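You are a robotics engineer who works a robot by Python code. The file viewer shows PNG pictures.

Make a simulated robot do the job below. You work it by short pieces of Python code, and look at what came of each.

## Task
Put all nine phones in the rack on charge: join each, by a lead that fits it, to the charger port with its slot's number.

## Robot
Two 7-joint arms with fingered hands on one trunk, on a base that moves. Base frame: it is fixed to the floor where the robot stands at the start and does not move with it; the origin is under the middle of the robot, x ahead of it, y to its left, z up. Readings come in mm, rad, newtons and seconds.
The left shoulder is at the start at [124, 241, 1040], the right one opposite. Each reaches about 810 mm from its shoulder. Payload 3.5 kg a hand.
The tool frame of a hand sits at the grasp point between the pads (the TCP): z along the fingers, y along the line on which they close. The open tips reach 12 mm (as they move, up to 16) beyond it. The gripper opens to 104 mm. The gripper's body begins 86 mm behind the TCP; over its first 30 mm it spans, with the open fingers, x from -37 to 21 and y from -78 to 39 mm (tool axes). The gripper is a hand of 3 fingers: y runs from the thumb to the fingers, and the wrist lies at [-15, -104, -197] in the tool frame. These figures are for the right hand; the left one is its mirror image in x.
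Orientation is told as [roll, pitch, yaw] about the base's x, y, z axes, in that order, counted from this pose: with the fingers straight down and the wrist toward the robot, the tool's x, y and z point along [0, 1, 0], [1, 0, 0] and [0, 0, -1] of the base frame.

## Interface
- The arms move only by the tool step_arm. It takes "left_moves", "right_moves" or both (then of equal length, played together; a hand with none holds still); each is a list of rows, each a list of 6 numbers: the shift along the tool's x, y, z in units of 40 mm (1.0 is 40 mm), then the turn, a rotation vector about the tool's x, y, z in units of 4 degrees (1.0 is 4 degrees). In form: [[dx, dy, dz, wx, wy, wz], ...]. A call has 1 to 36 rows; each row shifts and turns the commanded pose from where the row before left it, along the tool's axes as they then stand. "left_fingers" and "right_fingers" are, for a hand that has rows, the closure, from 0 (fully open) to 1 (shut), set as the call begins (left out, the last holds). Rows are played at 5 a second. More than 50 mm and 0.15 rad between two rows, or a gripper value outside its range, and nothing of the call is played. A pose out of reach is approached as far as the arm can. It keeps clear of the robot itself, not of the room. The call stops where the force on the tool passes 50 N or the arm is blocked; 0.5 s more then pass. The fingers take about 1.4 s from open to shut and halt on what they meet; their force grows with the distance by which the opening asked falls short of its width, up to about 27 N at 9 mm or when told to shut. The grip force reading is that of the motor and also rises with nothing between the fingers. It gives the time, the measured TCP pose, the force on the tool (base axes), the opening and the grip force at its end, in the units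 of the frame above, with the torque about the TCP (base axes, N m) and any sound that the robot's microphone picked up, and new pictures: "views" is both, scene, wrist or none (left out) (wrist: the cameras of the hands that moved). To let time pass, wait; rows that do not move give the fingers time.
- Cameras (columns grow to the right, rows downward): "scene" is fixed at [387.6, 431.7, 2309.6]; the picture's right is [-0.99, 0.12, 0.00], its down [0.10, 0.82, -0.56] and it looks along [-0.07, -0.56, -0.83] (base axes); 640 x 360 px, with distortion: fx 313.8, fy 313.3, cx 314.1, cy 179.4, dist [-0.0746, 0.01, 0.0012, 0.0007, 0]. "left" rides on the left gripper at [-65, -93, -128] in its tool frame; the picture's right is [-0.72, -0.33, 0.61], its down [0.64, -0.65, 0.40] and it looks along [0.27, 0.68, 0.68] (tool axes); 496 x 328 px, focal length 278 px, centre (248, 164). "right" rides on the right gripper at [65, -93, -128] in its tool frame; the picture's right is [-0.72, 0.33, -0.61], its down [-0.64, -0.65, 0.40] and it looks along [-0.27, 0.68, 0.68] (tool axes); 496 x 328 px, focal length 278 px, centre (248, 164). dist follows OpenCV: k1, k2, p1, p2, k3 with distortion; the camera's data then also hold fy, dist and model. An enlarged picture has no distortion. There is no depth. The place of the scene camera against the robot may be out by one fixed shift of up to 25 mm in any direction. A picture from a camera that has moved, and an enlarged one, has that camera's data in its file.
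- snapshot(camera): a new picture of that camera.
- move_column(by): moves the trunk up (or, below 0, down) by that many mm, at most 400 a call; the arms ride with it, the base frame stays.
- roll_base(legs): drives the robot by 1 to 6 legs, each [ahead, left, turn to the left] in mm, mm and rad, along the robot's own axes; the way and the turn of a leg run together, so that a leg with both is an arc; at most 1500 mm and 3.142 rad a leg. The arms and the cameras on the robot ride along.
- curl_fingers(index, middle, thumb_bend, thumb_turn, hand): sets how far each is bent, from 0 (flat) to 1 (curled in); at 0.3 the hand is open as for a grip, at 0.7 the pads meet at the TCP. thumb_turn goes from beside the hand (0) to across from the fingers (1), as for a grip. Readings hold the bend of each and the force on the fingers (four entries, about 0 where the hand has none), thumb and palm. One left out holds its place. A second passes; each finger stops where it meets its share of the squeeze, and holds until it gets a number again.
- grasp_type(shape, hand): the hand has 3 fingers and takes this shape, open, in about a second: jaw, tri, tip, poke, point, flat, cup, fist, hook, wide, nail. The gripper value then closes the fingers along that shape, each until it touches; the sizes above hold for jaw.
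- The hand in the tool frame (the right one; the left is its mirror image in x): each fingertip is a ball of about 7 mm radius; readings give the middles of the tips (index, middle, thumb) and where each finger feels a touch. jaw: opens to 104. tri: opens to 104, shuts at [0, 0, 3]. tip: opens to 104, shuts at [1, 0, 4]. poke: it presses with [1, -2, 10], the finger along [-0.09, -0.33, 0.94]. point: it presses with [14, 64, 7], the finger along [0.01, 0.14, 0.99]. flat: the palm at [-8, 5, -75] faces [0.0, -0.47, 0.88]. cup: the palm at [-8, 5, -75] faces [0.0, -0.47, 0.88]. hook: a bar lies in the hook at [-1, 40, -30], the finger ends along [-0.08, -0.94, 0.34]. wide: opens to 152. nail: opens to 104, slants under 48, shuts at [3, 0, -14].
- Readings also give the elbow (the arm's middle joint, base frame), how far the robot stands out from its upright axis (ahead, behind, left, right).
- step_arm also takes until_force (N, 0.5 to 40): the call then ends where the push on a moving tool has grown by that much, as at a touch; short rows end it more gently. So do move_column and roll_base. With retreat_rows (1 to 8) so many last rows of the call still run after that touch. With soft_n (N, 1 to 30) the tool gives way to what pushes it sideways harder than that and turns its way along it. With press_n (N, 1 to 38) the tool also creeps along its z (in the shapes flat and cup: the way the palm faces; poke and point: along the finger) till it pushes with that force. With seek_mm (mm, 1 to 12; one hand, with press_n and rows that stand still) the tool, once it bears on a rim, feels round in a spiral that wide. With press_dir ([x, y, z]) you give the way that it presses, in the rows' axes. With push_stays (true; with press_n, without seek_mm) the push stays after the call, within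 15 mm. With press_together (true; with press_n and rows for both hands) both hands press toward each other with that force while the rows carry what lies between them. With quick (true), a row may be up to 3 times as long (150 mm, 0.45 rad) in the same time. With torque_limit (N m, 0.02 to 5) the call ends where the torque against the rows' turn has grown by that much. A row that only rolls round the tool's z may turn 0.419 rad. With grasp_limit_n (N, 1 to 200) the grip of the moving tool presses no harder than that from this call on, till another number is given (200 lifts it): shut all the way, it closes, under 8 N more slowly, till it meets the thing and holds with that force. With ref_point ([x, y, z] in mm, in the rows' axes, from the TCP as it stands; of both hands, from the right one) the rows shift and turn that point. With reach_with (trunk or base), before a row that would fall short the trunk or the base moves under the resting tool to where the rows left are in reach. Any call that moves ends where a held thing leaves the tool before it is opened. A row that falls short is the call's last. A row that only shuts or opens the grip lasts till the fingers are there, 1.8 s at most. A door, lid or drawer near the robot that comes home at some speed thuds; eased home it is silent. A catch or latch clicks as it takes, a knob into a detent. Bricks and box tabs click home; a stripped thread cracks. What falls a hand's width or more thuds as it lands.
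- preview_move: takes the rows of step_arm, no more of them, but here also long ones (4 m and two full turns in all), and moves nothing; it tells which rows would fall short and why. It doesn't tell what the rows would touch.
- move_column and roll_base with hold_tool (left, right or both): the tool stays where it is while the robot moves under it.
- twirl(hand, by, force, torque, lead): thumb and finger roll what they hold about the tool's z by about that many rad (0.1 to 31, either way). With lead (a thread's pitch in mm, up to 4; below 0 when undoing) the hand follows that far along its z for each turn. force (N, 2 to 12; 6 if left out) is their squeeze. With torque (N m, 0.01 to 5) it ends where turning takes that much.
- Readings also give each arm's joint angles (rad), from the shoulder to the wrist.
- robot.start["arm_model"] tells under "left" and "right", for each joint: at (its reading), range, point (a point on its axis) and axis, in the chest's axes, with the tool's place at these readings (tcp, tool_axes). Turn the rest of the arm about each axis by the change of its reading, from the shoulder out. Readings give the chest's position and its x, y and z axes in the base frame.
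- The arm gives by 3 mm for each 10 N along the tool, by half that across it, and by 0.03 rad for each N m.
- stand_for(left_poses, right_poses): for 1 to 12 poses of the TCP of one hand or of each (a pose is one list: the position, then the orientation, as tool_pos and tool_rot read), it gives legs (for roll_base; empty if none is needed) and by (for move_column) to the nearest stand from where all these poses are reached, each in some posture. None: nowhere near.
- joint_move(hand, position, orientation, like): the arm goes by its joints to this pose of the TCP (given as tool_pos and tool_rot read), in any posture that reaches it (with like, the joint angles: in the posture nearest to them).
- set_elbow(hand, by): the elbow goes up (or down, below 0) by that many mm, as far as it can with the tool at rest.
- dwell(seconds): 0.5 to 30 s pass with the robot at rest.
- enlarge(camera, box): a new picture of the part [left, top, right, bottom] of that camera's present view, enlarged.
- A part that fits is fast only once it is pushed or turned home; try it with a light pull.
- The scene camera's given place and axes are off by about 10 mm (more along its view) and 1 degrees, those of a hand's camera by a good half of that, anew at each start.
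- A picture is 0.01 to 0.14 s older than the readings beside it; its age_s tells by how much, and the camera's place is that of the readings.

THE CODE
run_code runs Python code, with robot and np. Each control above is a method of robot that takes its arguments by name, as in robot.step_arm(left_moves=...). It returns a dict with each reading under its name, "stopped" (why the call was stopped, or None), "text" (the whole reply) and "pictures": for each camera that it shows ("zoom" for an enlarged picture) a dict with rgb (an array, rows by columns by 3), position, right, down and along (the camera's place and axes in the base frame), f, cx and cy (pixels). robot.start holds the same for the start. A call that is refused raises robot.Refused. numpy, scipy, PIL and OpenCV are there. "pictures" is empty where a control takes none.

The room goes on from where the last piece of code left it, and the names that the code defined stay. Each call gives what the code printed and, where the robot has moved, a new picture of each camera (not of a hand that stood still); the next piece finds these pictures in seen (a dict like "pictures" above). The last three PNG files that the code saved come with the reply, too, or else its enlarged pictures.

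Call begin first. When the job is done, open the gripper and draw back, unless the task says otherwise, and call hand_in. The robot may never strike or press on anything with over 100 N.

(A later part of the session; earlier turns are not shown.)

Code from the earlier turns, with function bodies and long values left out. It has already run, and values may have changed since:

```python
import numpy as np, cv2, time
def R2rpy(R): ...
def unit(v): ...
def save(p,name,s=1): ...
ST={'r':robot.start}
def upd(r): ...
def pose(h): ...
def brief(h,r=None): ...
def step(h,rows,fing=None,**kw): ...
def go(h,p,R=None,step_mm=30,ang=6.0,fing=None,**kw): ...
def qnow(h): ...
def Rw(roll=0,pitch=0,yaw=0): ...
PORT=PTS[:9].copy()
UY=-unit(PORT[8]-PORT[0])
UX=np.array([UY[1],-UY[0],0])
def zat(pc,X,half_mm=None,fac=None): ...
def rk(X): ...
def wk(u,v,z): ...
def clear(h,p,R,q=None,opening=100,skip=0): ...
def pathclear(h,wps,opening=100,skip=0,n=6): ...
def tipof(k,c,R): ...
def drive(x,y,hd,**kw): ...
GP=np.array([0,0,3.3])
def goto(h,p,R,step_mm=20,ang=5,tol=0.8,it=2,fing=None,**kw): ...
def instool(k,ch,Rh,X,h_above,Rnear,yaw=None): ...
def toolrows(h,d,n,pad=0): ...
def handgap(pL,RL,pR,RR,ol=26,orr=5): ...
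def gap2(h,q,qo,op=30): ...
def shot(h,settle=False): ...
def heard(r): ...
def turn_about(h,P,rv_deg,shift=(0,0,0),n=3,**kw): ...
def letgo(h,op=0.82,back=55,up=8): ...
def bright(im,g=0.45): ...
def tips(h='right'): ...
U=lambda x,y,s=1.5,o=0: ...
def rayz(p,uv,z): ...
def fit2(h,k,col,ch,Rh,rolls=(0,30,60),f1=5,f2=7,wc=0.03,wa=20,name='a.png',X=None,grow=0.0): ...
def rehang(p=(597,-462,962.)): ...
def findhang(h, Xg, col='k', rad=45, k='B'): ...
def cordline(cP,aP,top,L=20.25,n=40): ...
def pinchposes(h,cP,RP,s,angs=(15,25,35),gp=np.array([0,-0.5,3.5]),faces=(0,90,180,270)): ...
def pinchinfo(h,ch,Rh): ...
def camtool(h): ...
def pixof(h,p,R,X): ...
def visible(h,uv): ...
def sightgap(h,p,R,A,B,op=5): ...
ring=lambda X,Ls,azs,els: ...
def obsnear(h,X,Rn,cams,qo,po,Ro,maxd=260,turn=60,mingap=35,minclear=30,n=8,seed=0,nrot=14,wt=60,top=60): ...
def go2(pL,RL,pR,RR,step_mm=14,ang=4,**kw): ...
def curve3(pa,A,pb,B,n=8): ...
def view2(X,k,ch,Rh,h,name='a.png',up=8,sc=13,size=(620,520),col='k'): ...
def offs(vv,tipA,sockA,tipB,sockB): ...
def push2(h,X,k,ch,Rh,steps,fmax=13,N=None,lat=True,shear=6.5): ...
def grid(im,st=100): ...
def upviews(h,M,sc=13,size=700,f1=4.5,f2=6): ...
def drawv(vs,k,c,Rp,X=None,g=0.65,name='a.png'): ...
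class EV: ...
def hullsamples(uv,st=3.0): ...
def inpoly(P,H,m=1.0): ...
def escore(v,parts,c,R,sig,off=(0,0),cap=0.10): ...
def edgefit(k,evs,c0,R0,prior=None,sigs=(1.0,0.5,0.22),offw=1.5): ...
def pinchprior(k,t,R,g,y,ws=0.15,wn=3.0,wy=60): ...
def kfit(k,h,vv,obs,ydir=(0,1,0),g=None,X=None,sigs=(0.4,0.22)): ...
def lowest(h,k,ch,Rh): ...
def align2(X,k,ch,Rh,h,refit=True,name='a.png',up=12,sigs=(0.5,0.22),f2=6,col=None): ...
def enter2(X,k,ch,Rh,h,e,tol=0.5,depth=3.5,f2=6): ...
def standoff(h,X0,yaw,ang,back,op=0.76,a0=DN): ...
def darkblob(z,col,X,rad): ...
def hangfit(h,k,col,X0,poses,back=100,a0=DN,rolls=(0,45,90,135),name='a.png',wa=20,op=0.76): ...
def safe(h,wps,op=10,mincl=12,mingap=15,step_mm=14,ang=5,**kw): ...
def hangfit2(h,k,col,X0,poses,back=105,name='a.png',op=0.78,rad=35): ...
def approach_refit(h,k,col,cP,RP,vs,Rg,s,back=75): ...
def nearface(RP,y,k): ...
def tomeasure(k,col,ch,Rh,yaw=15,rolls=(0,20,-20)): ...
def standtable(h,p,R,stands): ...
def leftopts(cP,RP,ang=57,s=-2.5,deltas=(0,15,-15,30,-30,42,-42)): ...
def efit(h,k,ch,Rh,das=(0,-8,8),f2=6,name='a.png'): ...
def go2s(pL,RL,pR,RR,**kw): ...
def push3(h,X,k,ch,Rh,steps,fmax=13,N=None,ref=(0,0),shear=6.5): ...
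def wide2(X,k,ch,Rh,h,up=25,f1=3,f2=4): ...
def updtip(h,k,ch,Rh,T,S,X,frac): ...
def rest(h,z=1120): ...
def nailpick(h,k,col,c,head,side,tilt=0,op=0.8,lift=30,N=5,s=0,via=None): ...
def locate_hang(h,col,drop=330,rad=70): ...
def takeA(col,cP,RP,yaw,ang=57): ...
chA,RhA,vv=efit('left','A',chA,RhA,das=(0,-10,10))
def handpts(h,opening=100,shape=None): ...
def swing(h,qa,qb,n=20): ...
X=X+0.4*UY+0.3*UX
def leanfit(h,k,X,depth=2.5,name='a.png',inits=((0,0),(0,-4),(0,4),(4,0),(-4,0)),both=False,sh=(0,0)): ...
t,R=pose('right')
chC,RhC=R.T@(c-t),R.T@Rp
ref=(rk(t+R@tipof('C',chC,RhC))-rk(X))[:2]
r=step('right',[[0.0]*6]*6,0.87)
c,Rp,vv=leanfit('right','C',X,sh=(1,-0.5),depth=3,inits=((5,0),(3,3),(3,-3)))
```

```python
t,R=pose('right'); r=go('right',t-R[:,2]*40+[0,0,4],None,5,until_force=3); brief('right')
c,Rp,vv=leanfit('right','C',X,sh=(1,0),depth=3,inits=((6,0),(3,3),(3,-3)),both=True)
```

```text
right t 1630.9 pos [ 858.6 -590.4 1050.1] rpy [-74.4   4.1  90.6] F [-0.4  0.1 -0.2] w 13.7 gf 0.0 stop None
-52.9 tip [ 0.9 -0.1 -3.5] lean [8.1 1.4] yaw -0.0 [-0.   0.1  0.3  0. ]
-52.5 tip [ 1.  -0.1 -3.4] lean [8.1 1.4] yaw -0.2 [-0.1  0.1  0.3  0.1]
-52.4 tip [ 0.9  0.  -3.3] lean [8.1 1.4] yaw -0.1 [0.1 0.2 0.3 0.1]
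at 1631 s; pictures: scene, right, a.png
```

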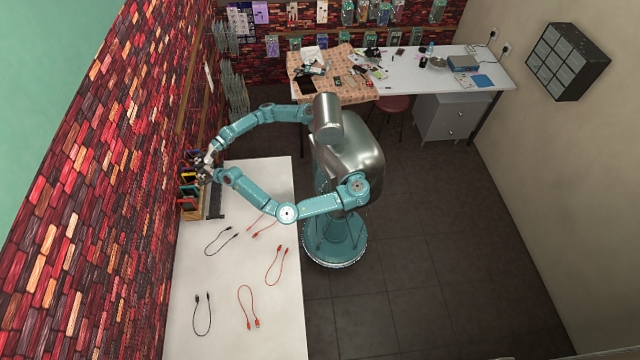

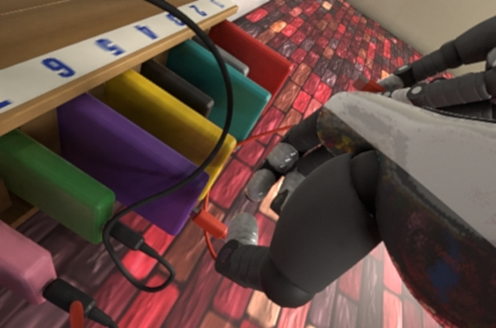

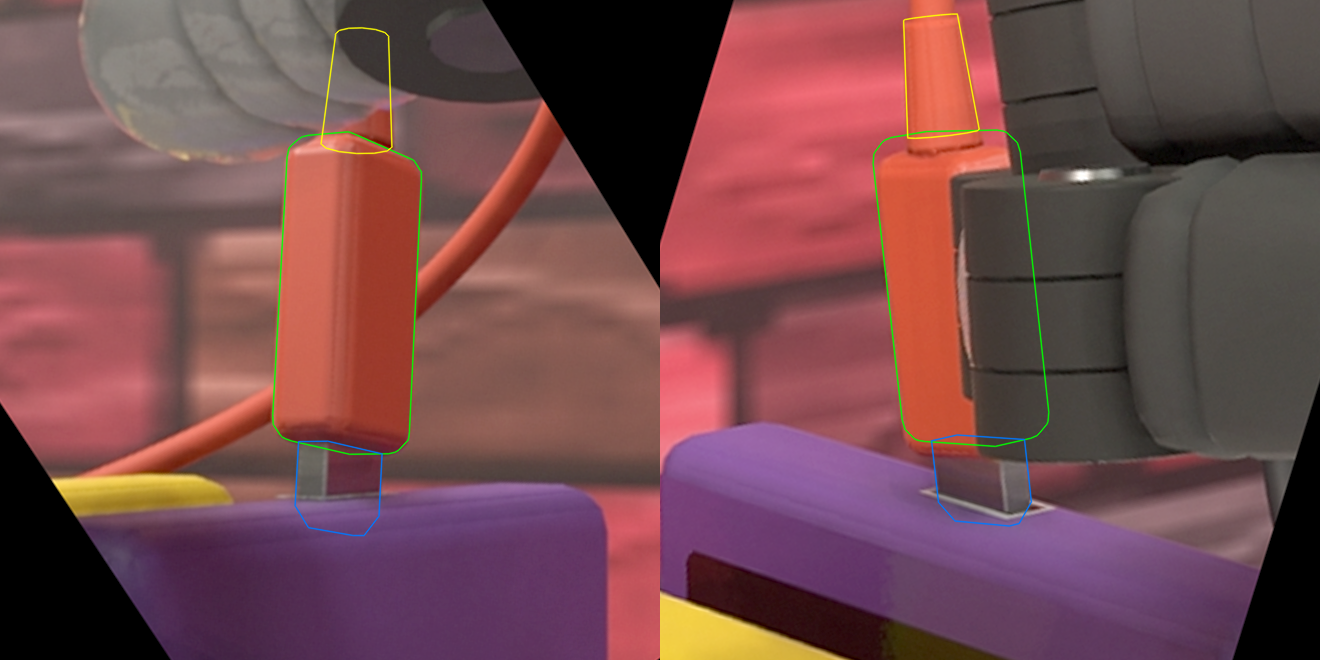

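```python
cP6,RP6=c.copy(),Rp.copy(); print(GP, cP6, RP6.round(2))
t,R=pose('right'); pL,RL=pose('left')
for ang in (50,55,60,65,70):
    # tool z = tilt ang from the plug axis toward +u ; y along +v (index at +v)
    a=RP6[:,0]; y=RP6[:,2]*np.sign(RP6[:,2]@UY); w=unit(UX-a*(UX@a)-y*(UX@y)); z=a*np.cos(np.radians(ang))+w*np.sin(np.radians(ang)); Rg=np.array([np.cross(y,z),y,z]).T
    pg=cP6-a*3-Rg@np.array([0.5,-1.2,3.7])
    e,cl,q=pathclear('right',[(pg-Rg[:,2]*80,Rg),(pg,Rg)],20)
    print(ang,R2rpy(Rg).round(0) if hasattr(R2rpy(Rg),'round') else R2rpy(Rg),round(e,1),round(cl),q.round(2),round(handgap(pL,RL,pg,Rg,10,20)[0]),round(gap2('right',q,qnow('left'))))
print(robot.start['arm_model']['right'].keys() if isinstance(robot.start['arm_model']['right'],dict) else '')
```

```text
[0.  0.  3.3] [ 886.15 -589.85 1038.12] [[-0.14  0.99 -0.02]
 [-0.02 -0.02 -1.  ]
 [-0.99 -0.14  0.02]]
50 [-1.  0.  2.] 0.0 23 [ 1.45  0.6  -0.91  1.02  1.37 -0.99 -1.34] 69 68
55 [-1.  0.  2.] 0.0 21 [ 1.39  0.64 -0.9   1.13  1.32 -0.91 -1.31] 68 66
60 [-1.  0.  2.] 0.0 20 [ 1.34  0.68 -0.89  1.22  1.26 -0.83 -1.29] 66 65
65 [-1.  0.  2.] 0.0 19 [ 1.29  0.71 -0.89  1.3   1.2  -0.74 -1.27] 66 65
70 [-1.  0.  2.] 0.0 17 [ 1.25  0.74 -0.89  1.36  1.13 -0.65 -1.26] 67 66
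dict_keys(['at', 'range', 'point', 'axis', 'slides', 'tcp', 'tool_axes'])
at 1631 s; pictures: none, as the robot has not moved
```

```python
def gripR(RP,ang,side=UY,fw=UX):
    a=RP[:,0]; y=RP[:,2]*np.sign(RP[:,2]@side); w=unit(fw-a*(fw@a)-y*(fw@y)); z=a*np.cos(np.radians(ang))+w*np.sin(np.radians(ang)); return np.array([np.cross(y,z),y,z]).T
Rg=gripR(RP6,60); gp=np.array([0.5,-1.2,3.7]); pg=cP6-RP6[:,0]*3-Rg@gp
pb=pg-Rg[:,2]*85+[0,0,10]
print(pb, clear('right',pb,Rg,104) if False else '', handgap(pL,RL,pb,Rg,10,104)[0])
t,R=pose('right'); r=safe('right',[(t-R[:,2]*20+[0,0,15],R),(pb,Rg)],op=20,step_mm=8); brief('right')
r=robot.grasp_type(shape='tip',hand='right'); upd(r); r=step('right',[[0.0]*6]*6,0.8,grasp_limit_n=6); print(tips('right'))
r=goto('right',pg-Rg[:,2]*28,Rg,8,it=1); brief('right')
c,Rp,vv=leanfit('right','C',X,sh=(1,0),depth=3.3,inits=((8,1),),both=True)
```

```text
[ 817.16 -585.94 1106.18]  34.402948185279584
right t 1633.4 pos [ 817.1 -584.5 1102.9] rpy [-52.    1.5  88.8] F [0.8 0.3 0.2] w 13.7 gf 0.2 stop None
([[0.0, 17.3, 4.6], [-9.1, -4.0, -46.9], [0.4, -17.5, 3.7]], 18.6, [0.0, 0.0, 0.0, 0.0, 0.0, 0.1], [[3.8, 2.5, -13.4], None, [2.0, -3.7, -14.8]])
right t 1640.1 pos [ 862.1 -588.  1061.3] rpy [-51.6   1.5  89.3] F [ 1.3  0.  -0.3] w 18.6 gf 0.0 stop None
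-50.2 tip [ 0.9 -0.1 -3.6] lean [7.9 1.6] yaw -0.6 [0.  0.  0.2 0.1]
at 1640 s; pictures: scene, right, a.png
```

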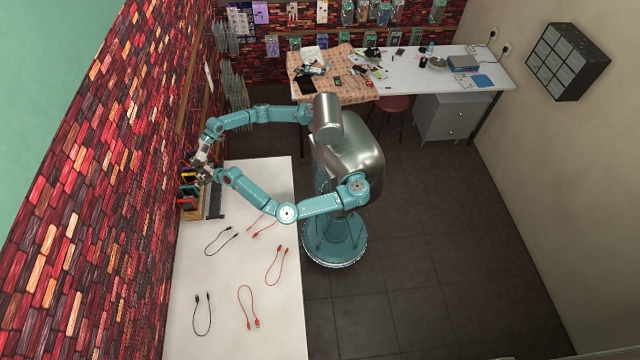

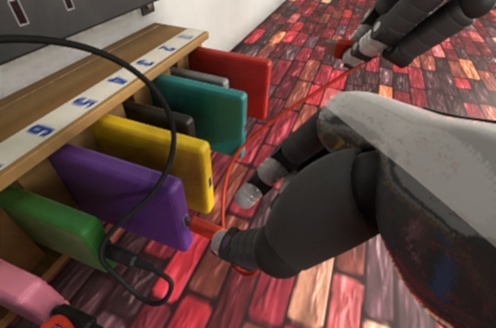

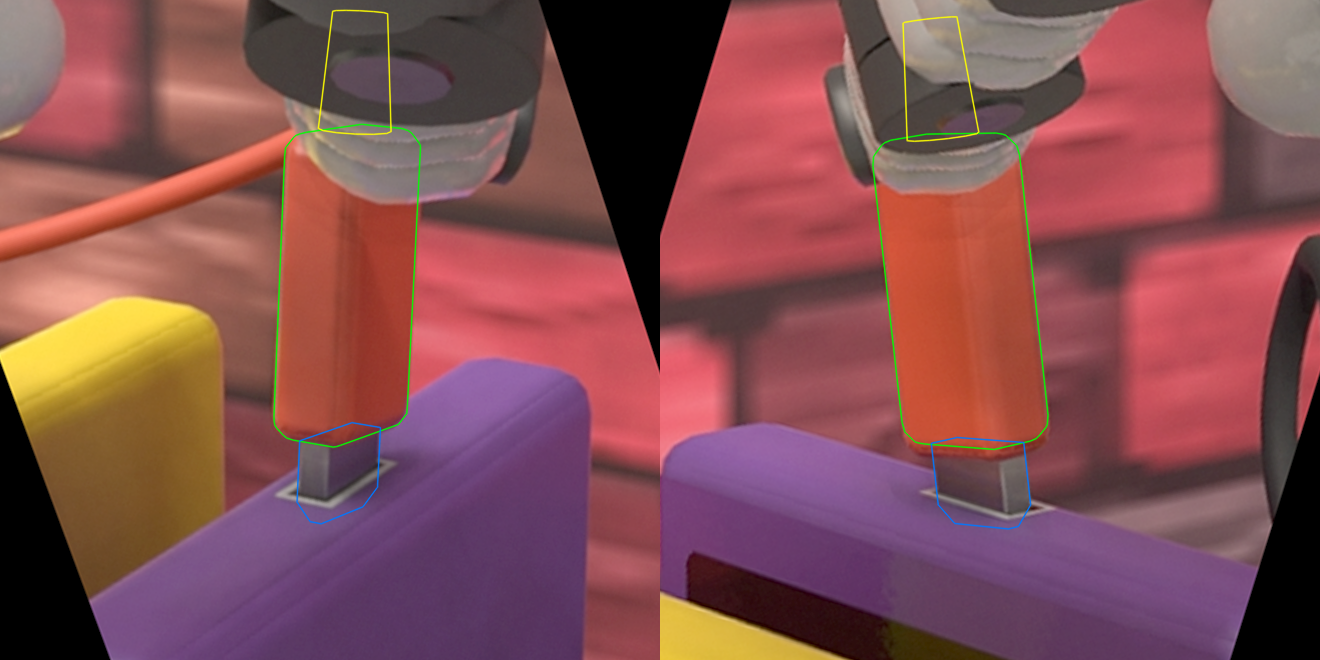

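```python
cP6,RP6=c.copy(),Rp.copy(); Rg=gripR(RP6,60); pg=cP6-RP6[:,0]*3-Rg@np.array([0.2,-1.0,3.9])
r=goto('right',pg,Rg,5,it=2,tol=0.6); brief('right')
c,Rp,vv=leanfit('right','C',X,sh=(1,0),depth=3.5,inits=((8,1.5),),both=True)
t,R=pose('right'); chC,RhC=R.T@(c-t),R.T@Rp; pinchinfo('right',chC,RhC)
```

```text
right t 1642.4 pos [ 884.8 -589.  1043.5] rpy [-52.5   1.7  88.4] F [-0.5 -0.1  0.2] w 18.6 gf 0.0 stop None
-47.0 tip [ 1.3 -0.3 -3.9] lean [7.8 1.3] yaw 0.2 [ 0.1 -0.4  0.5  0.7]
pinch centre in plug frame [-3.3  1.  -0.7] pinch line [ 0.01  0.04 -1.  ]
at 1642 s; pictures: scene, right, a.png
```

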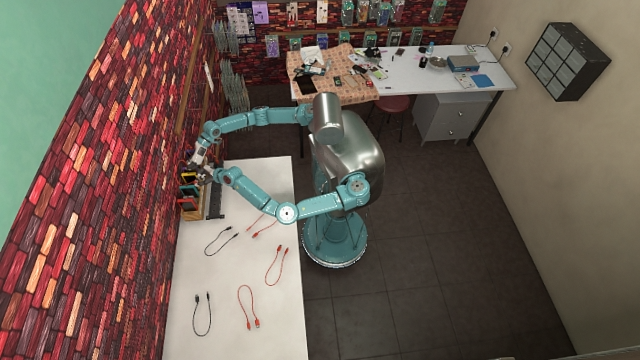

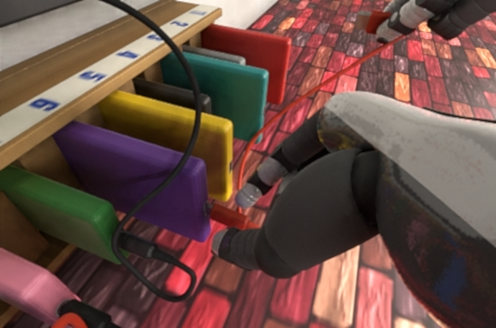

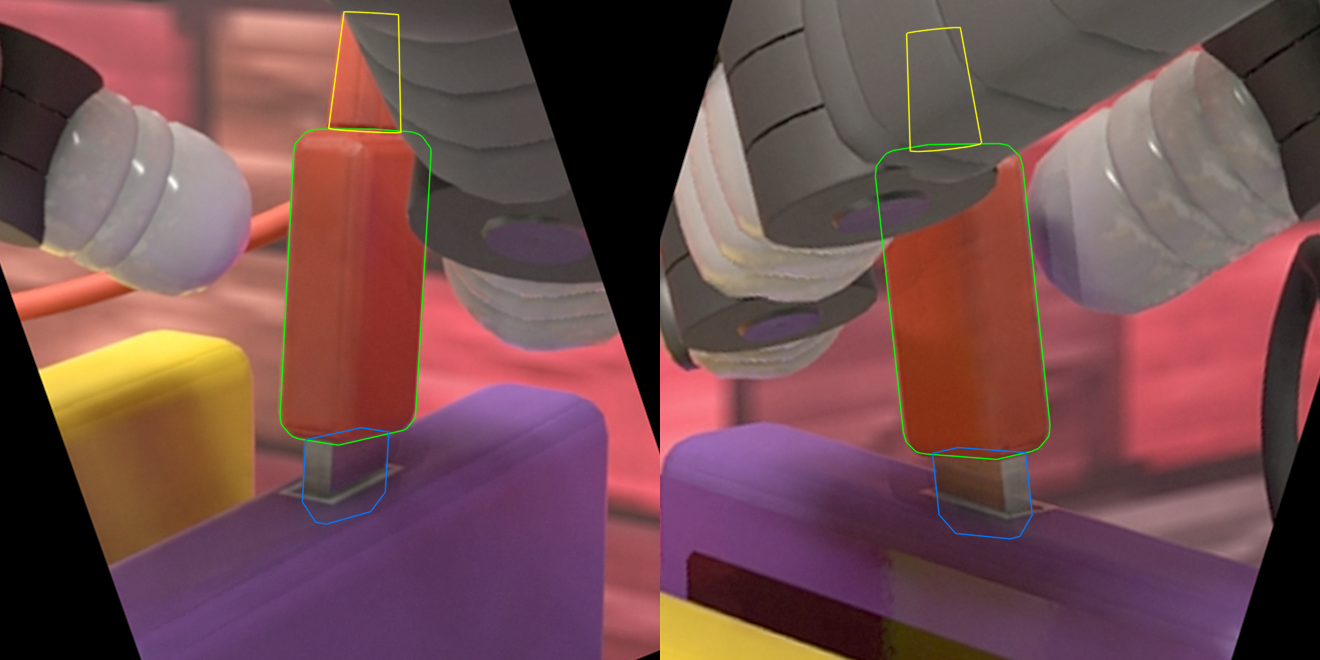

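```python
r=step('right',toolrows('right',-UX*0.8,1,1)); r=step('right',[[0.0]*6]*5,1.0,grasp_limit_n=6); print(r['right_wrist_force'],tips('right'))
c,Rp,vv=leanfit('right','C',X,sh=(1,0),depth=3.5,inits=((7,1.5),(4,0)),both=True,name='b.png')
t,R=pose('right'); chC,RhC=R.T@(c-t),R.T@Rp; pinchinfo('right',chC,RhC)
lu,lv=np.degrees([-Rp[:,0]@UX,-Rp[:,0]@UY])
r=turn_about('right',tipof('C',c,Rp)+[0,0,1.5],-UY*lu*0.95+UX*lv*0.9,shift=[0,0,-0.5],n=4); r=step('right',[[0.0]*6]*2); print(r['right_wrist_force'],tips('right'),heard(r))
c,Rp,vv=leanfit('right','C',X,sh=(1,0),depth=3.5,inits=((0,0),(3,0)),both=True)
t,R=pose('right'); chC,RhC=R.T@(c-t),R.T@Rp; pinchinfo('right',chC,RhC)
```

```text
[0.7, 0.7, -0.3] ([[2.1, 8.4, 3.4], [-8.4, -2.3, -56.7], [-0.3, -7.8, 2.7]], 2.1, [6.5, 0.0, 0.0, 0.0, 6.5, 0.0], [[2.1, 5.3, 3.8], None, [0.9, -1.9, 2.9]])
-27.7 tip [ 1.   1.3 -3.7] lean [8.2 4.1] yaw -0.3 [-0.1 -0.6  0.2  0.7]
-27.4 tip [ 0.9  1.3 -3.6] lean [8.2 4.1] yaw -0.3 [ 0.  -0.5  0.2  0.8]
pinch centre in plug frame [-3.3 -2.2  1.5] pinch line [ 0.11 -0.03 -0.99]
[0.2, 1.0, 1.9] ([[2.1, 8.4, 3.4], [-8.7, -2.3, -58.7], [-0.3, -7.8, 2.7]], 2.8, [6.3, 0.0, 0.0, 0.1, 6.2, 0.1], [[0.9, 5.7, 3.4], None, [0.8, -2.2, 2.0]]) []
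-30.0 tip [ 0.4 -0.7 -4.4] lean [-0.5  3.1] yaw 0.1 [-0.  -0.   0.1  0. ]
-29.3 tip [ 0.9 -0.4 -4.4] lean [-1.4  2.2] yaw 0.2 [-0.1  0.   0.5  0. ]
pinch centre in plug frame [-2.5  0.1  0.7] pinch line [ 0.06 -0.03 -1.  ]
at 1647 s; pictures: scene, right, b.png, a.png
```

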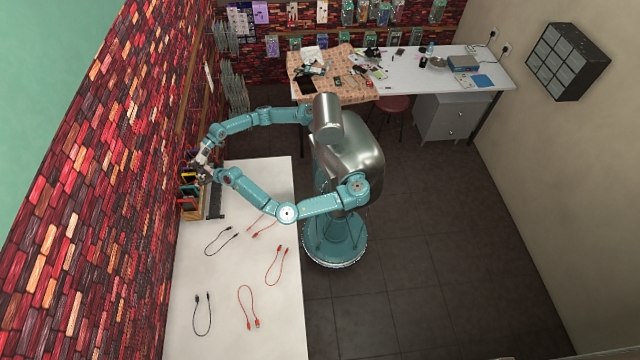

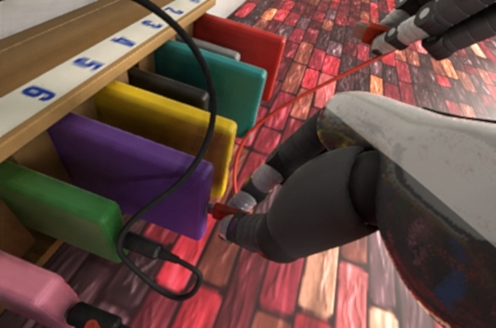

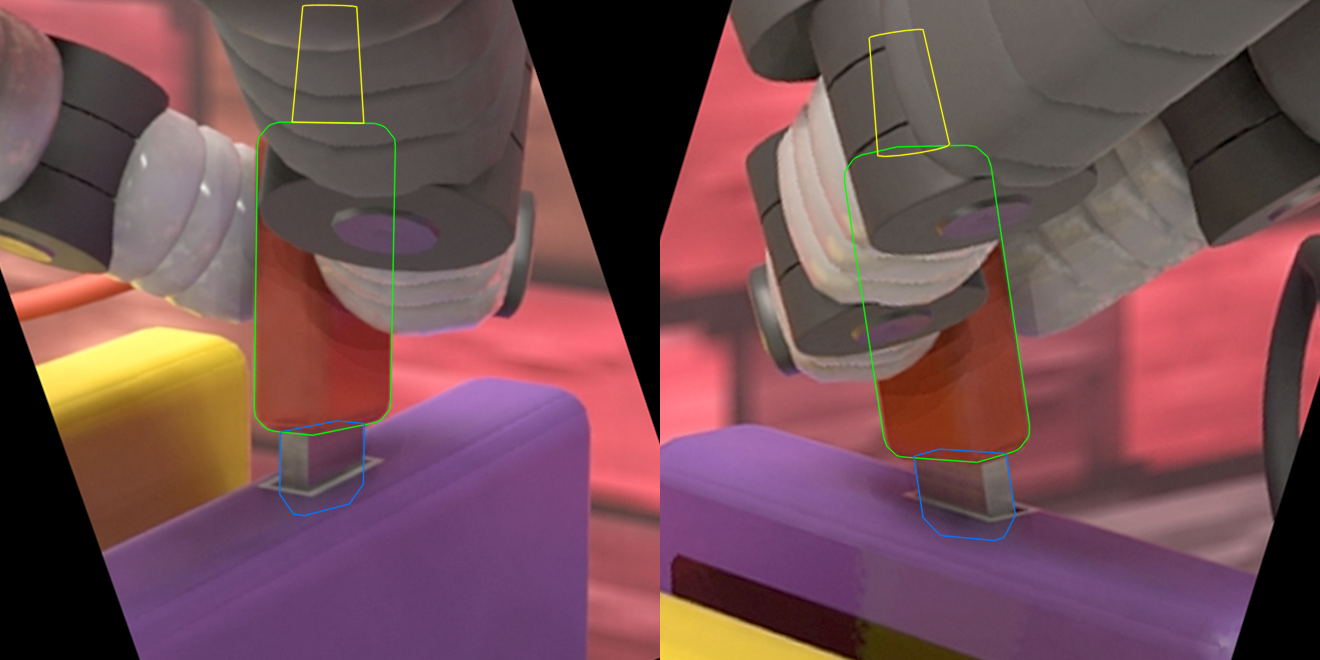

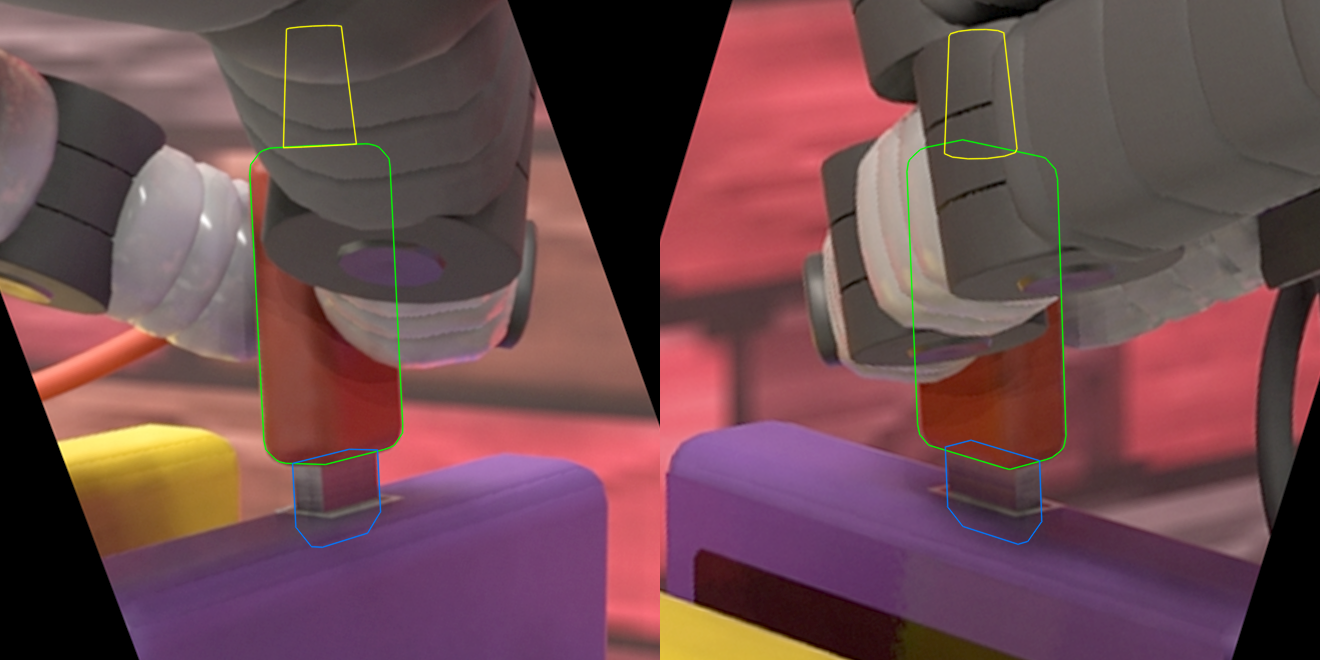

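```python
r=turn_about('right',tipof('C',c,Rp)+[0,0,2],UX*2.5,n=2); r=step('right',[[0.0]*6]*3,1.0,grasp_limit_n=9); print(r['right_wrist_force'],tips('right'),heard(r))
t,R=pose('right'); ref=(rk(t+R@tipof('C',chC,RhC))-rk(X))[:2]; print(ref)
ok=push3('right',X,'C',chC,RhC,[2,2,2,1.5,1.5,1.5,1.5],fmax=11.5,N=9,ref=ref)
c,Rp,vv=leanfit('right','C',X,sh=(0.7,-0.5),depth=6 if ok else 4,inits=((0,0),(0,3)),both=True)
```

```text
[-0.6, 0.4, 3.7] ([[1.4, 9.4, 5.1], [-8.7, -2.3, -58.7], [-0.3, -7.8, 2.7]], 0.1, [9.5, 0.1, 0.0, 0.1, 9.3, 0.0], [[1.1, 3.6, 4.0], None, [1.0, -2.8, 2.9]]) []
[-0.39 -0.58]
tip [ 0.7 -1.9 -3.3] F [-0.1  0.3  3.7] ff 9.9 0.0 9.5 [1.4 8.8 4.3] [-0.3 -7.8  2.7] None []
tip [-0.7 -0.1 -3.7] F [0.1 0.4 6.3] ff 9.9 0.1 9.4 [1.4 8.8 4.3] [-0.3 -7.8  2.7] None []
tip [-1.3  0.6 -5. ] F [0.  0.1 8.5] ff 9.9 0.1 9.5 [1.4 8.8 4.3] [-1.4 -8.1  2.9] None []
tip [ 0.4 -1.2 -5.3] F [-0.4  0.6  9.1] ff 9.8 0.1 9.5 [1.4 8.8 4.3] [-1.4 -8.1  2.9] None []
tip [ 0.9  0.2 -6.7] F [ 0.3  0.6 10.7] ff 9.6 0.0 9.6 [1.4 8.8 4.3] [-1.4 -8.1  2.9] None []
tip [ 1.  -0.5 -7.7] F [-0.9  0.6  9.6] ff 9.9 0.0 9.4 [1.4 8.8 4.3] [-1.4 -8.1  2.9] None ['heard: snap']
-19.4 tip [ 0.6 -1.3 -6.9] lean [3.5 2.3] yaw 0.2 [ 0.  -0.1  0.2  0.1]
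-12.6 tip [ 0.3 -1.5 -5.3] lean [-0.9  9.3] yaw -0.1 [ 0.1 -0.1  0.1  0.1]
at 1652 s; pictures: scene, right, a.png
```

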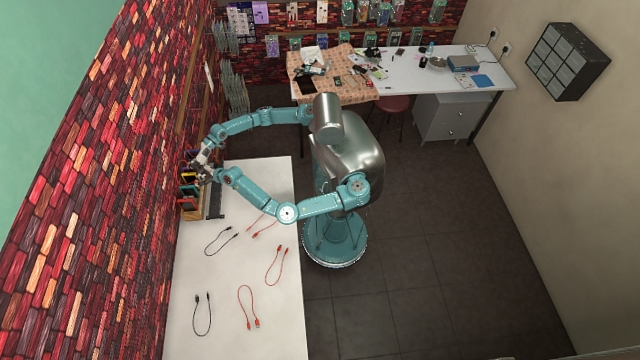

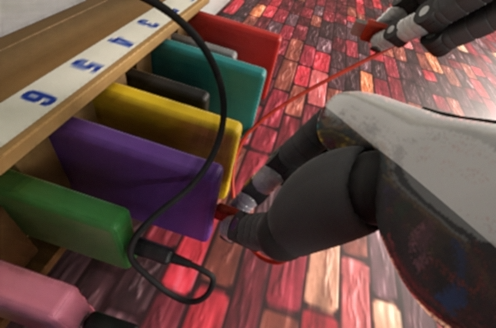

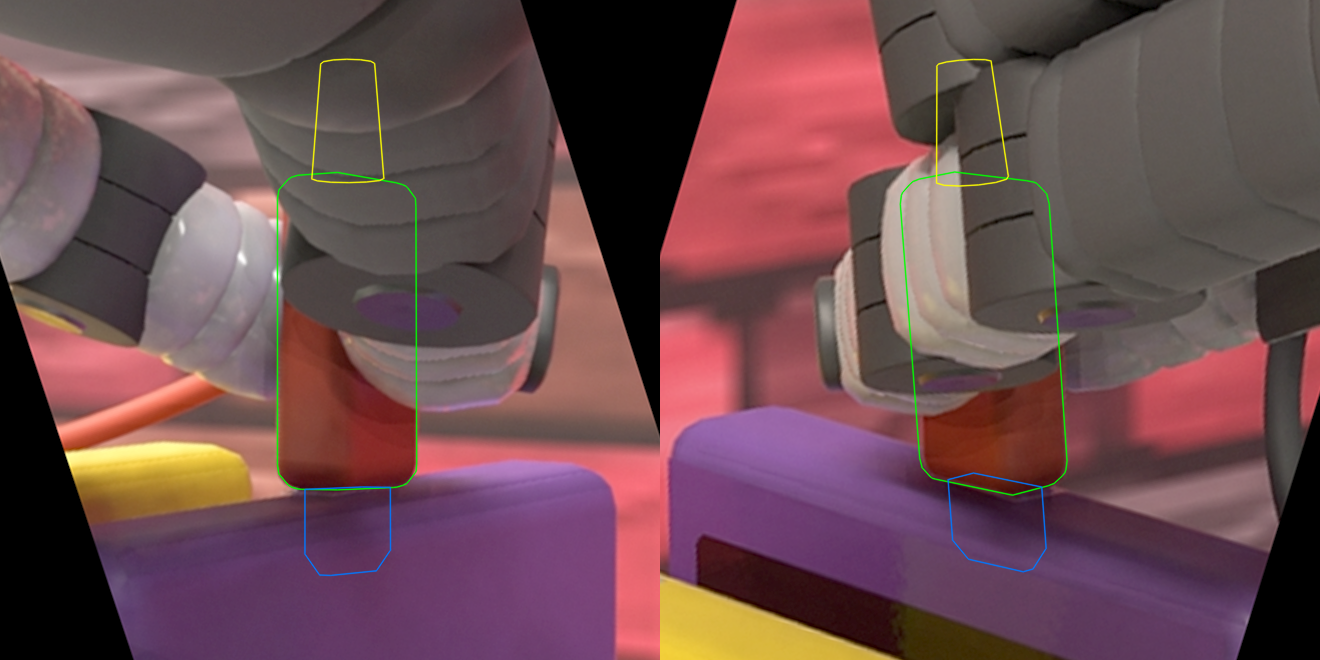

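```python
r=letgo('right',op=0.82,back=60,up=10)
t,R=pose('right'); r=safe('right',[(t+np.array([-70,-25,20]),R)],op=20); brief('right')
za=zat(shot('right'),wk(90,-150,1030),fac=1.6); zb=zat(shot('left'),wk(110,-150,1040),fac=1.3)
print(za['rgb'].shape, zb['rgb'].shape); save(np.hstack([bright(za['rgb'],0.8),bright(zb['rgb'],0.8)]),'a.png')
```

```text
unload [0.0, 0.1, 2.3]
unload [0.3, -0.7, 1.1]
right t 1658.6 pos [ 828.1 -592.6 1078.5] rpy [-60.3  -4.4  88.4] F [-0.1  0.2 -0.2] w 16.6 gf 0.0 stop None
right t 1660.3 pos [ 759.4 -617.7 1099.9] rpy [-60.3  -4.4  88.4] F [ 0.2 -0.3 -0.1] w 16.6 gf 0.1 stop None
(328, 496, 3) (328, 496, 3)
at 1660 s; pictures: scene, right, a.png
```

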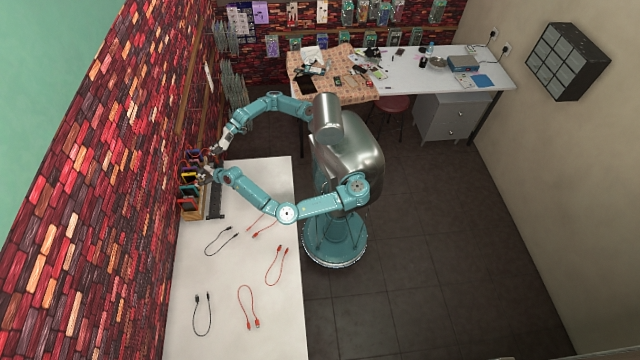

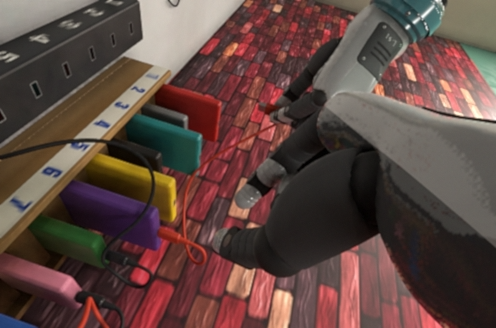

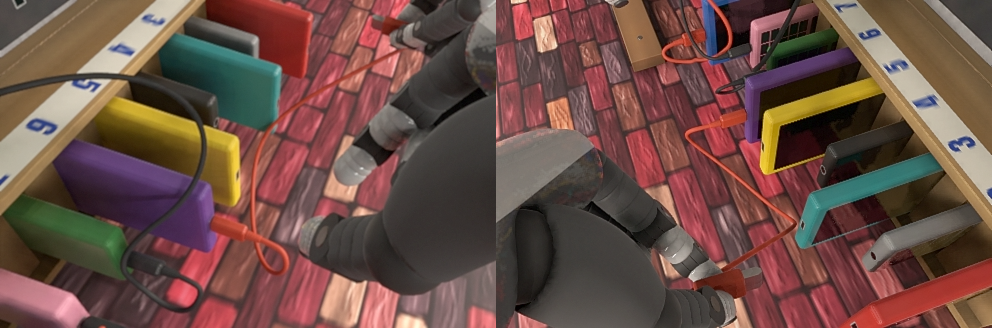

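```python
X=PORT[5].copy(); pI,RI=instool('A',chA,RhA,X,25,pose('left')[1]); print(pI,np.degrees(R2rpy(RI)),chA,RhA[:,0])
print(standtable('left',pI,RI,[(-498,0.244,280),(-543,0,280),(-543,0,310),(-543,0,340),(-520,0,300),(-560,0,300)]))
t,R=pose('right'); r=safe('right',[(t+np.array([-90,-70,10]),R)],op=20,step_mm=20); brief('right')
pL,RL=pose('left'); r=safe('left',[(np.array([770,-450,1190.]),RL),(np.array([715,-500,1190.]),RI)],op=10,step_mm=14); brief('left')
za=zat(shot('right'),wk(60,-150,1080),fac=1.3); zb=zat(shot('left'),wk(100,-150,1040),fac=1.3)
save(np.hstack([bright(za['rgb'],0.8),bright(zb['rgb'],0.8)]),'a.png',1.3)
```

```text
[ 774.86 -589.86  948.87] [ 58.35  -3.22 -91.07] [-3.36 -1.98  5.04] [-0.85 -0.06  0.52]
[(0.06, -0.33), (0.67, -0.44), (0.63, -0.36), (0.59, -0.26), (0.58, -0.4), (0.7, -0.37)]
right t 1662.0 pos [ 668.4 -688.4 1110.3] rpy [-60.3  -4.5  88.4] F [ 0.9 -0.9 -0.4] w 16.6 gf 0.0 stop None
left t 1665.0 pos [ 715.  -500.1 1190.4] rpy [ 58.7  -2.9 -91.2] F [0.4 0.1 0. ] w 0.0 gf 5.8 stop None
at 1665 s; pictures: scene, right, left, a.png
```

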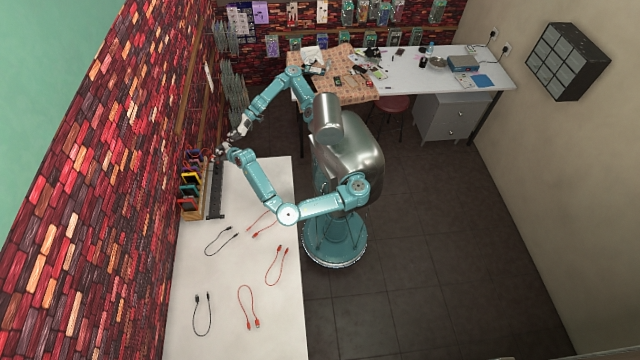

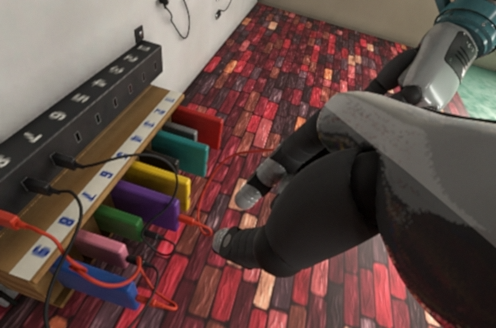

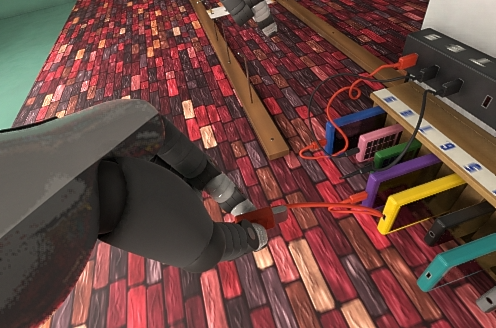

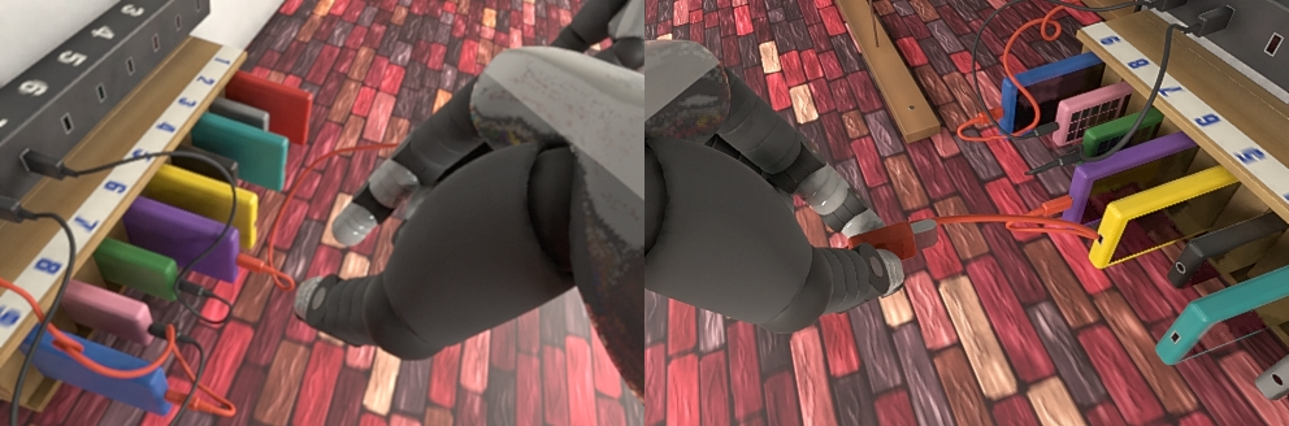

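```python
t,R=pose('right'); r=safe('right',[(np.array([560,-800,1130.]),Rw(-35,0,65))],op=20,step_mm=22); brief('right')
drive(102,-543,0,hold_tool='left'); brief('left'); brief('right'); print(qnow('left'),qnow('right'))
r=safe('left',[(np.array([690,-600,1170.]),RI)],op=10,step_mm=12); brief('left')
za=zat(shot('right'),wk(20,-170,1080),fac=1.5); zb=zat(shot('left'),wk(100,-170,1040),fac=1.3)
save(np.hstack([bright(za['rgb'],0.8),bright(zb['rgb'],0.8)]),'a.png',1.3)
```

```text
right t 1667.1 pos [ 560.9 -799.6 1129.5] rpy [-34.7  -0.1  65.2] F [ 0.1  0.7 -0.5] w 16.6 gf 0.1 stop None
base [96.4, -546.0, -0.004] None
left t 1670.9 pos [ 715.7 -502.9 1190.6] rpy [ 58.6  -3.1 -91.4] F [-0.2 -0.3 -0.2] w 0.0 gf 5.8 stop None
right t 1670.9 pos [ 468.1 -948.7 1129.2] rpy [-34.6   0.   50.8] F [-0.2  0.  -0.6] w 16.6 gf 0.0 stop None
[ 1.54  0.51 -0.94  1.77  1.05 -1.04 -0.74] [ 1.09  2.17 -0.68  2.39  1.91 -0.7  -0.66]
left t 1673.1 pos [ 691.3 -601.1 1169.9] rpy [ 58.6  -3.1 -91.4] F [-1.   0.6 -0.7] w 0.0 gf 5.8 stop None
at 1673 s; pictures: scene, right, left, a.png
```

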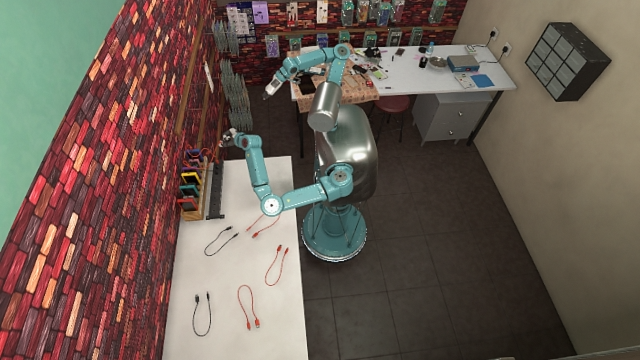

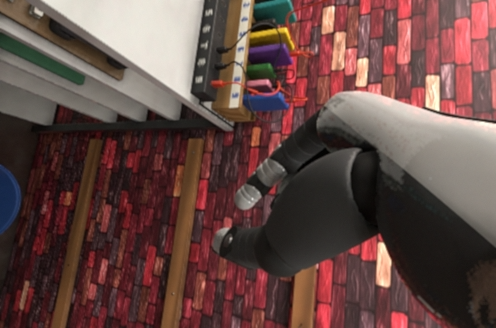

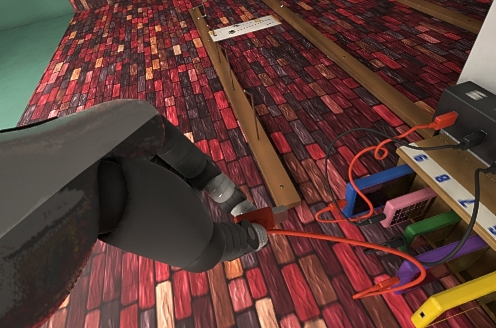

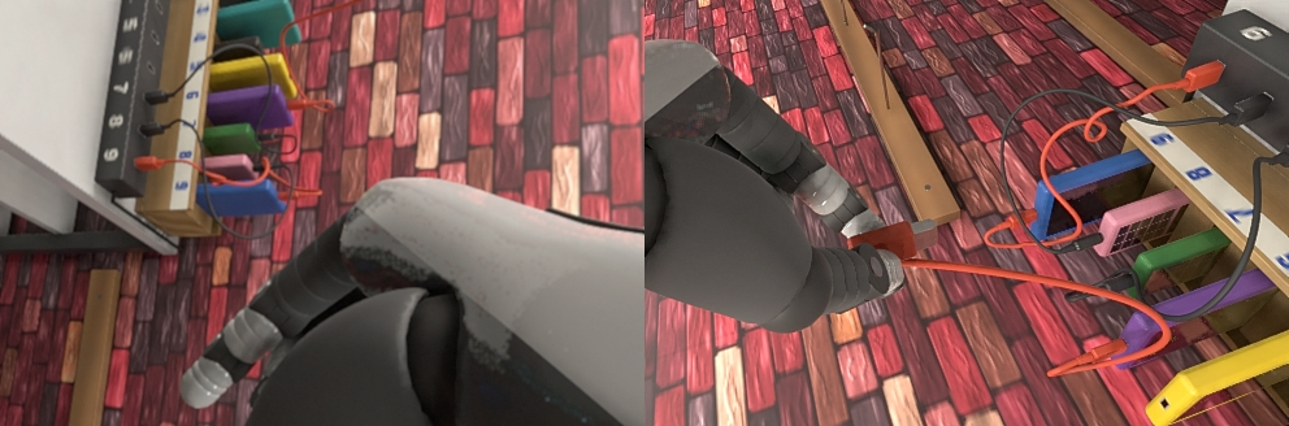

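```python
r=safe('left',[(np.array([725,-598,1060.]),RI),(pI+[-12,0,25],RI),(pI,RI)],op=10,step_mm=12,mincl=6); brief('left'); print(tips('left'))
pL,RL=pose('left'); res=obsnear('right',X,Rw(-35,0,55),ring(X,(230,280),(-45,-60,-35),(20,26)),qnow('left'),pL,RL,maxd=330,turn=70,n=4)
```

```text
left t 1677.9 pos [ 773.5 -588.8  947.7] rpy [ 58.2  -3.4 -91. ] F [-0.5 -0.1 -0.8] w 0.0 gf 6.4 stop None
([[-0.9, 5.4, 3.8], [8.1, -2.1, -58.3], [0.1, -11.2, 3.2]], 0.0, [7.2, 0.0, 0.1, 0.0, 7.1, 0.0], [[-1.0, 3.3, 4.2], None, [-0.1, -4.4, 3.9]])
0 score 2.14 [ 785. -724.  988.] [-39. -24.  59.] cam [-159. -166.  112.] turn 24 sep 78 gap 75 74 cl 43 jm 0.9 pix [96. 60.] d 164
1 score 2.13 [ 732. -742.  962.] [-31.  -6.  66.] cam [-194. -202.  137.] turn 14 sep 78 gap 68 67 cl 56 jm 0.87 pix [216.  90.] d 173
2 score 2.13 [ 737. -737.  943.] [-34. -11.  67.] cam [-194. -202.  102.] turn 17 sep 78 gap 66 62 cl 37 jm 0.86 pix [216.  90.] d 161
3 score 2.08 [ 786. -723.  975.] [-40. -29.  59.] cam [-159. -166.   84.] turn 30 sep 78 gap 70 70 cl 42 jm 0.92 pix [96. 60.] d 156
206 {'turn': 280, 'gap': 187, 'clear': 107, 'reach': 1}
at 1678 s; pictures: scene, left
```

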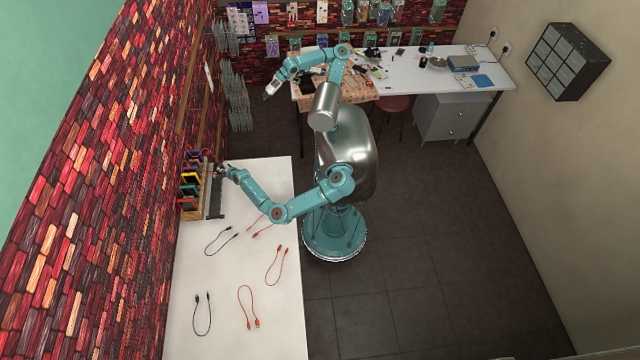

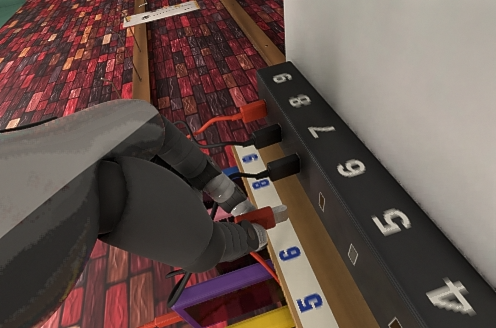

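```python
pO,RO=res[1]; r=safe('right',[(pO+[-70,-40,70],RO),(pO,RO)],op=20,step_mm=20); brief('right')
e,chA,RhA,vv=align2(X,'A',chA,RhA,'left')
```

```text
right t 1682.4 pos [ 733.  -741.3  964.6] rpy [-30.8  -5.8  66. ] F [-0.7 -0.6  0. ] w 16.6 gf 0.1 stop None
to socket [  2.78  -1.51 -24.39] readings [  1.   -0.7 -24.6] lean [ 2.  -1.9] yaw 0.2 score -67 [([0.5, 0.25], 0.91), ([-0.46, 0.09], 0.96)] shift [-0.4 -0.2 -0.3]
at 1682 s; pictures: scene, right, a.png
```

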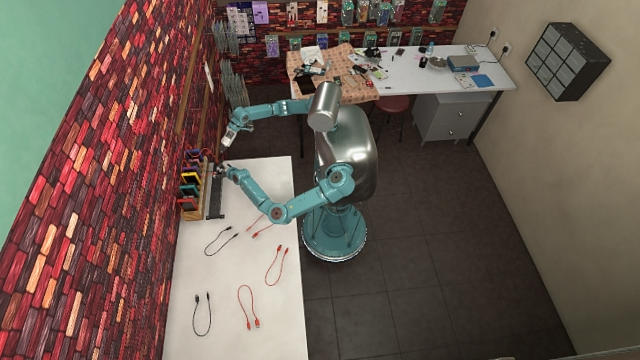

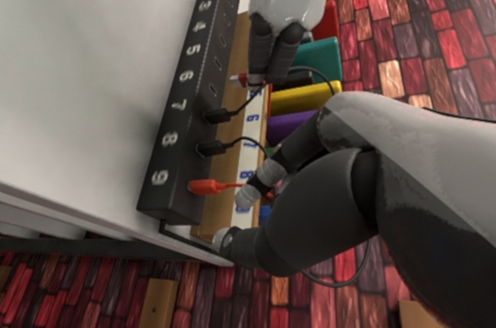

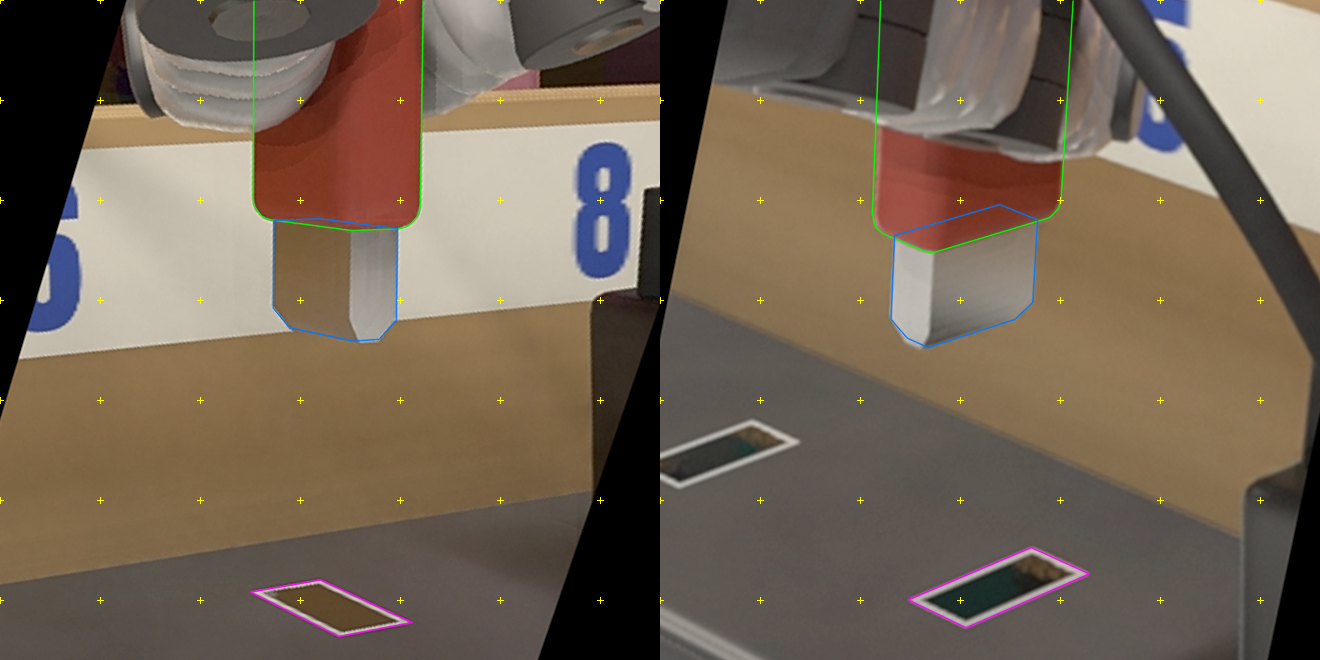

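```python
ok,chA,RhA=enter2(X,'A',chA,RhA,'left',e)
if ok:
    t,R=pose('left'); ref=(rk(t+R@tipof('A',chA,RhA))-rk(X))[:2]*0.5
    ok2=push3('left',X,'A',chA,RhA,[2,2,2],fmax=5,ref=ref)
    vv,ims=view2(X,'A',chA,RhA,'left','b.png',up=10)
```

```text
to socket [-0.1  1.4 -3.1] readings [-1.   1.3 -3. ] lean [ 1.  -0.4] yaw 0.0 score -60 [([0.3, 0.12], 0.82), ([-0.29, 0.51], 0.78)] shift [-0.3 -0.  -0.3]
to socket [-0.25 -0.47 -2.93] readings [ 0.1 -0.9 -2.2] lean [ 0.8 -0.3] yaw -0.1 score -64 [([0.34, 0.07], 0.77), ([0.02, -0.04], 0.86)] shift [0.  0.  0.1]
tip [ 0.   0.7 -2.5] F [0.3, -0.8, 2.6] ([[-0.9, 5.4, 3.8], [8.1, -2.1, -58.3], [0.1, -11.2, 3.2]], 0.0, [7.5, 0.0, 0.0, 0.0, 6.8, 0.0], [[-1.3, 3.3, 3.2], None, [-0.3, -4.6, 3.0]]) []
tip by readings [ 0.31  0.65 -2.44] lean [ 0.6 -0.3]
tip [ 1.   0.3 -4.1] F [-0.8 -1.2  4.9] ff 7.6 0.0 6.8 [-0.9  5.4  3.8] [  1.7 -10.4   2.9] None []
tip [-1.8  1.5 -6. ] F [ 0.  -0.4  5.7] ff 7.6 0.0 6.7 [-0.9  5.4  3.8] [  1.7 -10.4   2.9] None []
tip by readings [-1.22  0.19 -5.48] lean [ 0.3 -0.1]
at 1688 s; pictures: scene, left, a.png, b.png
```

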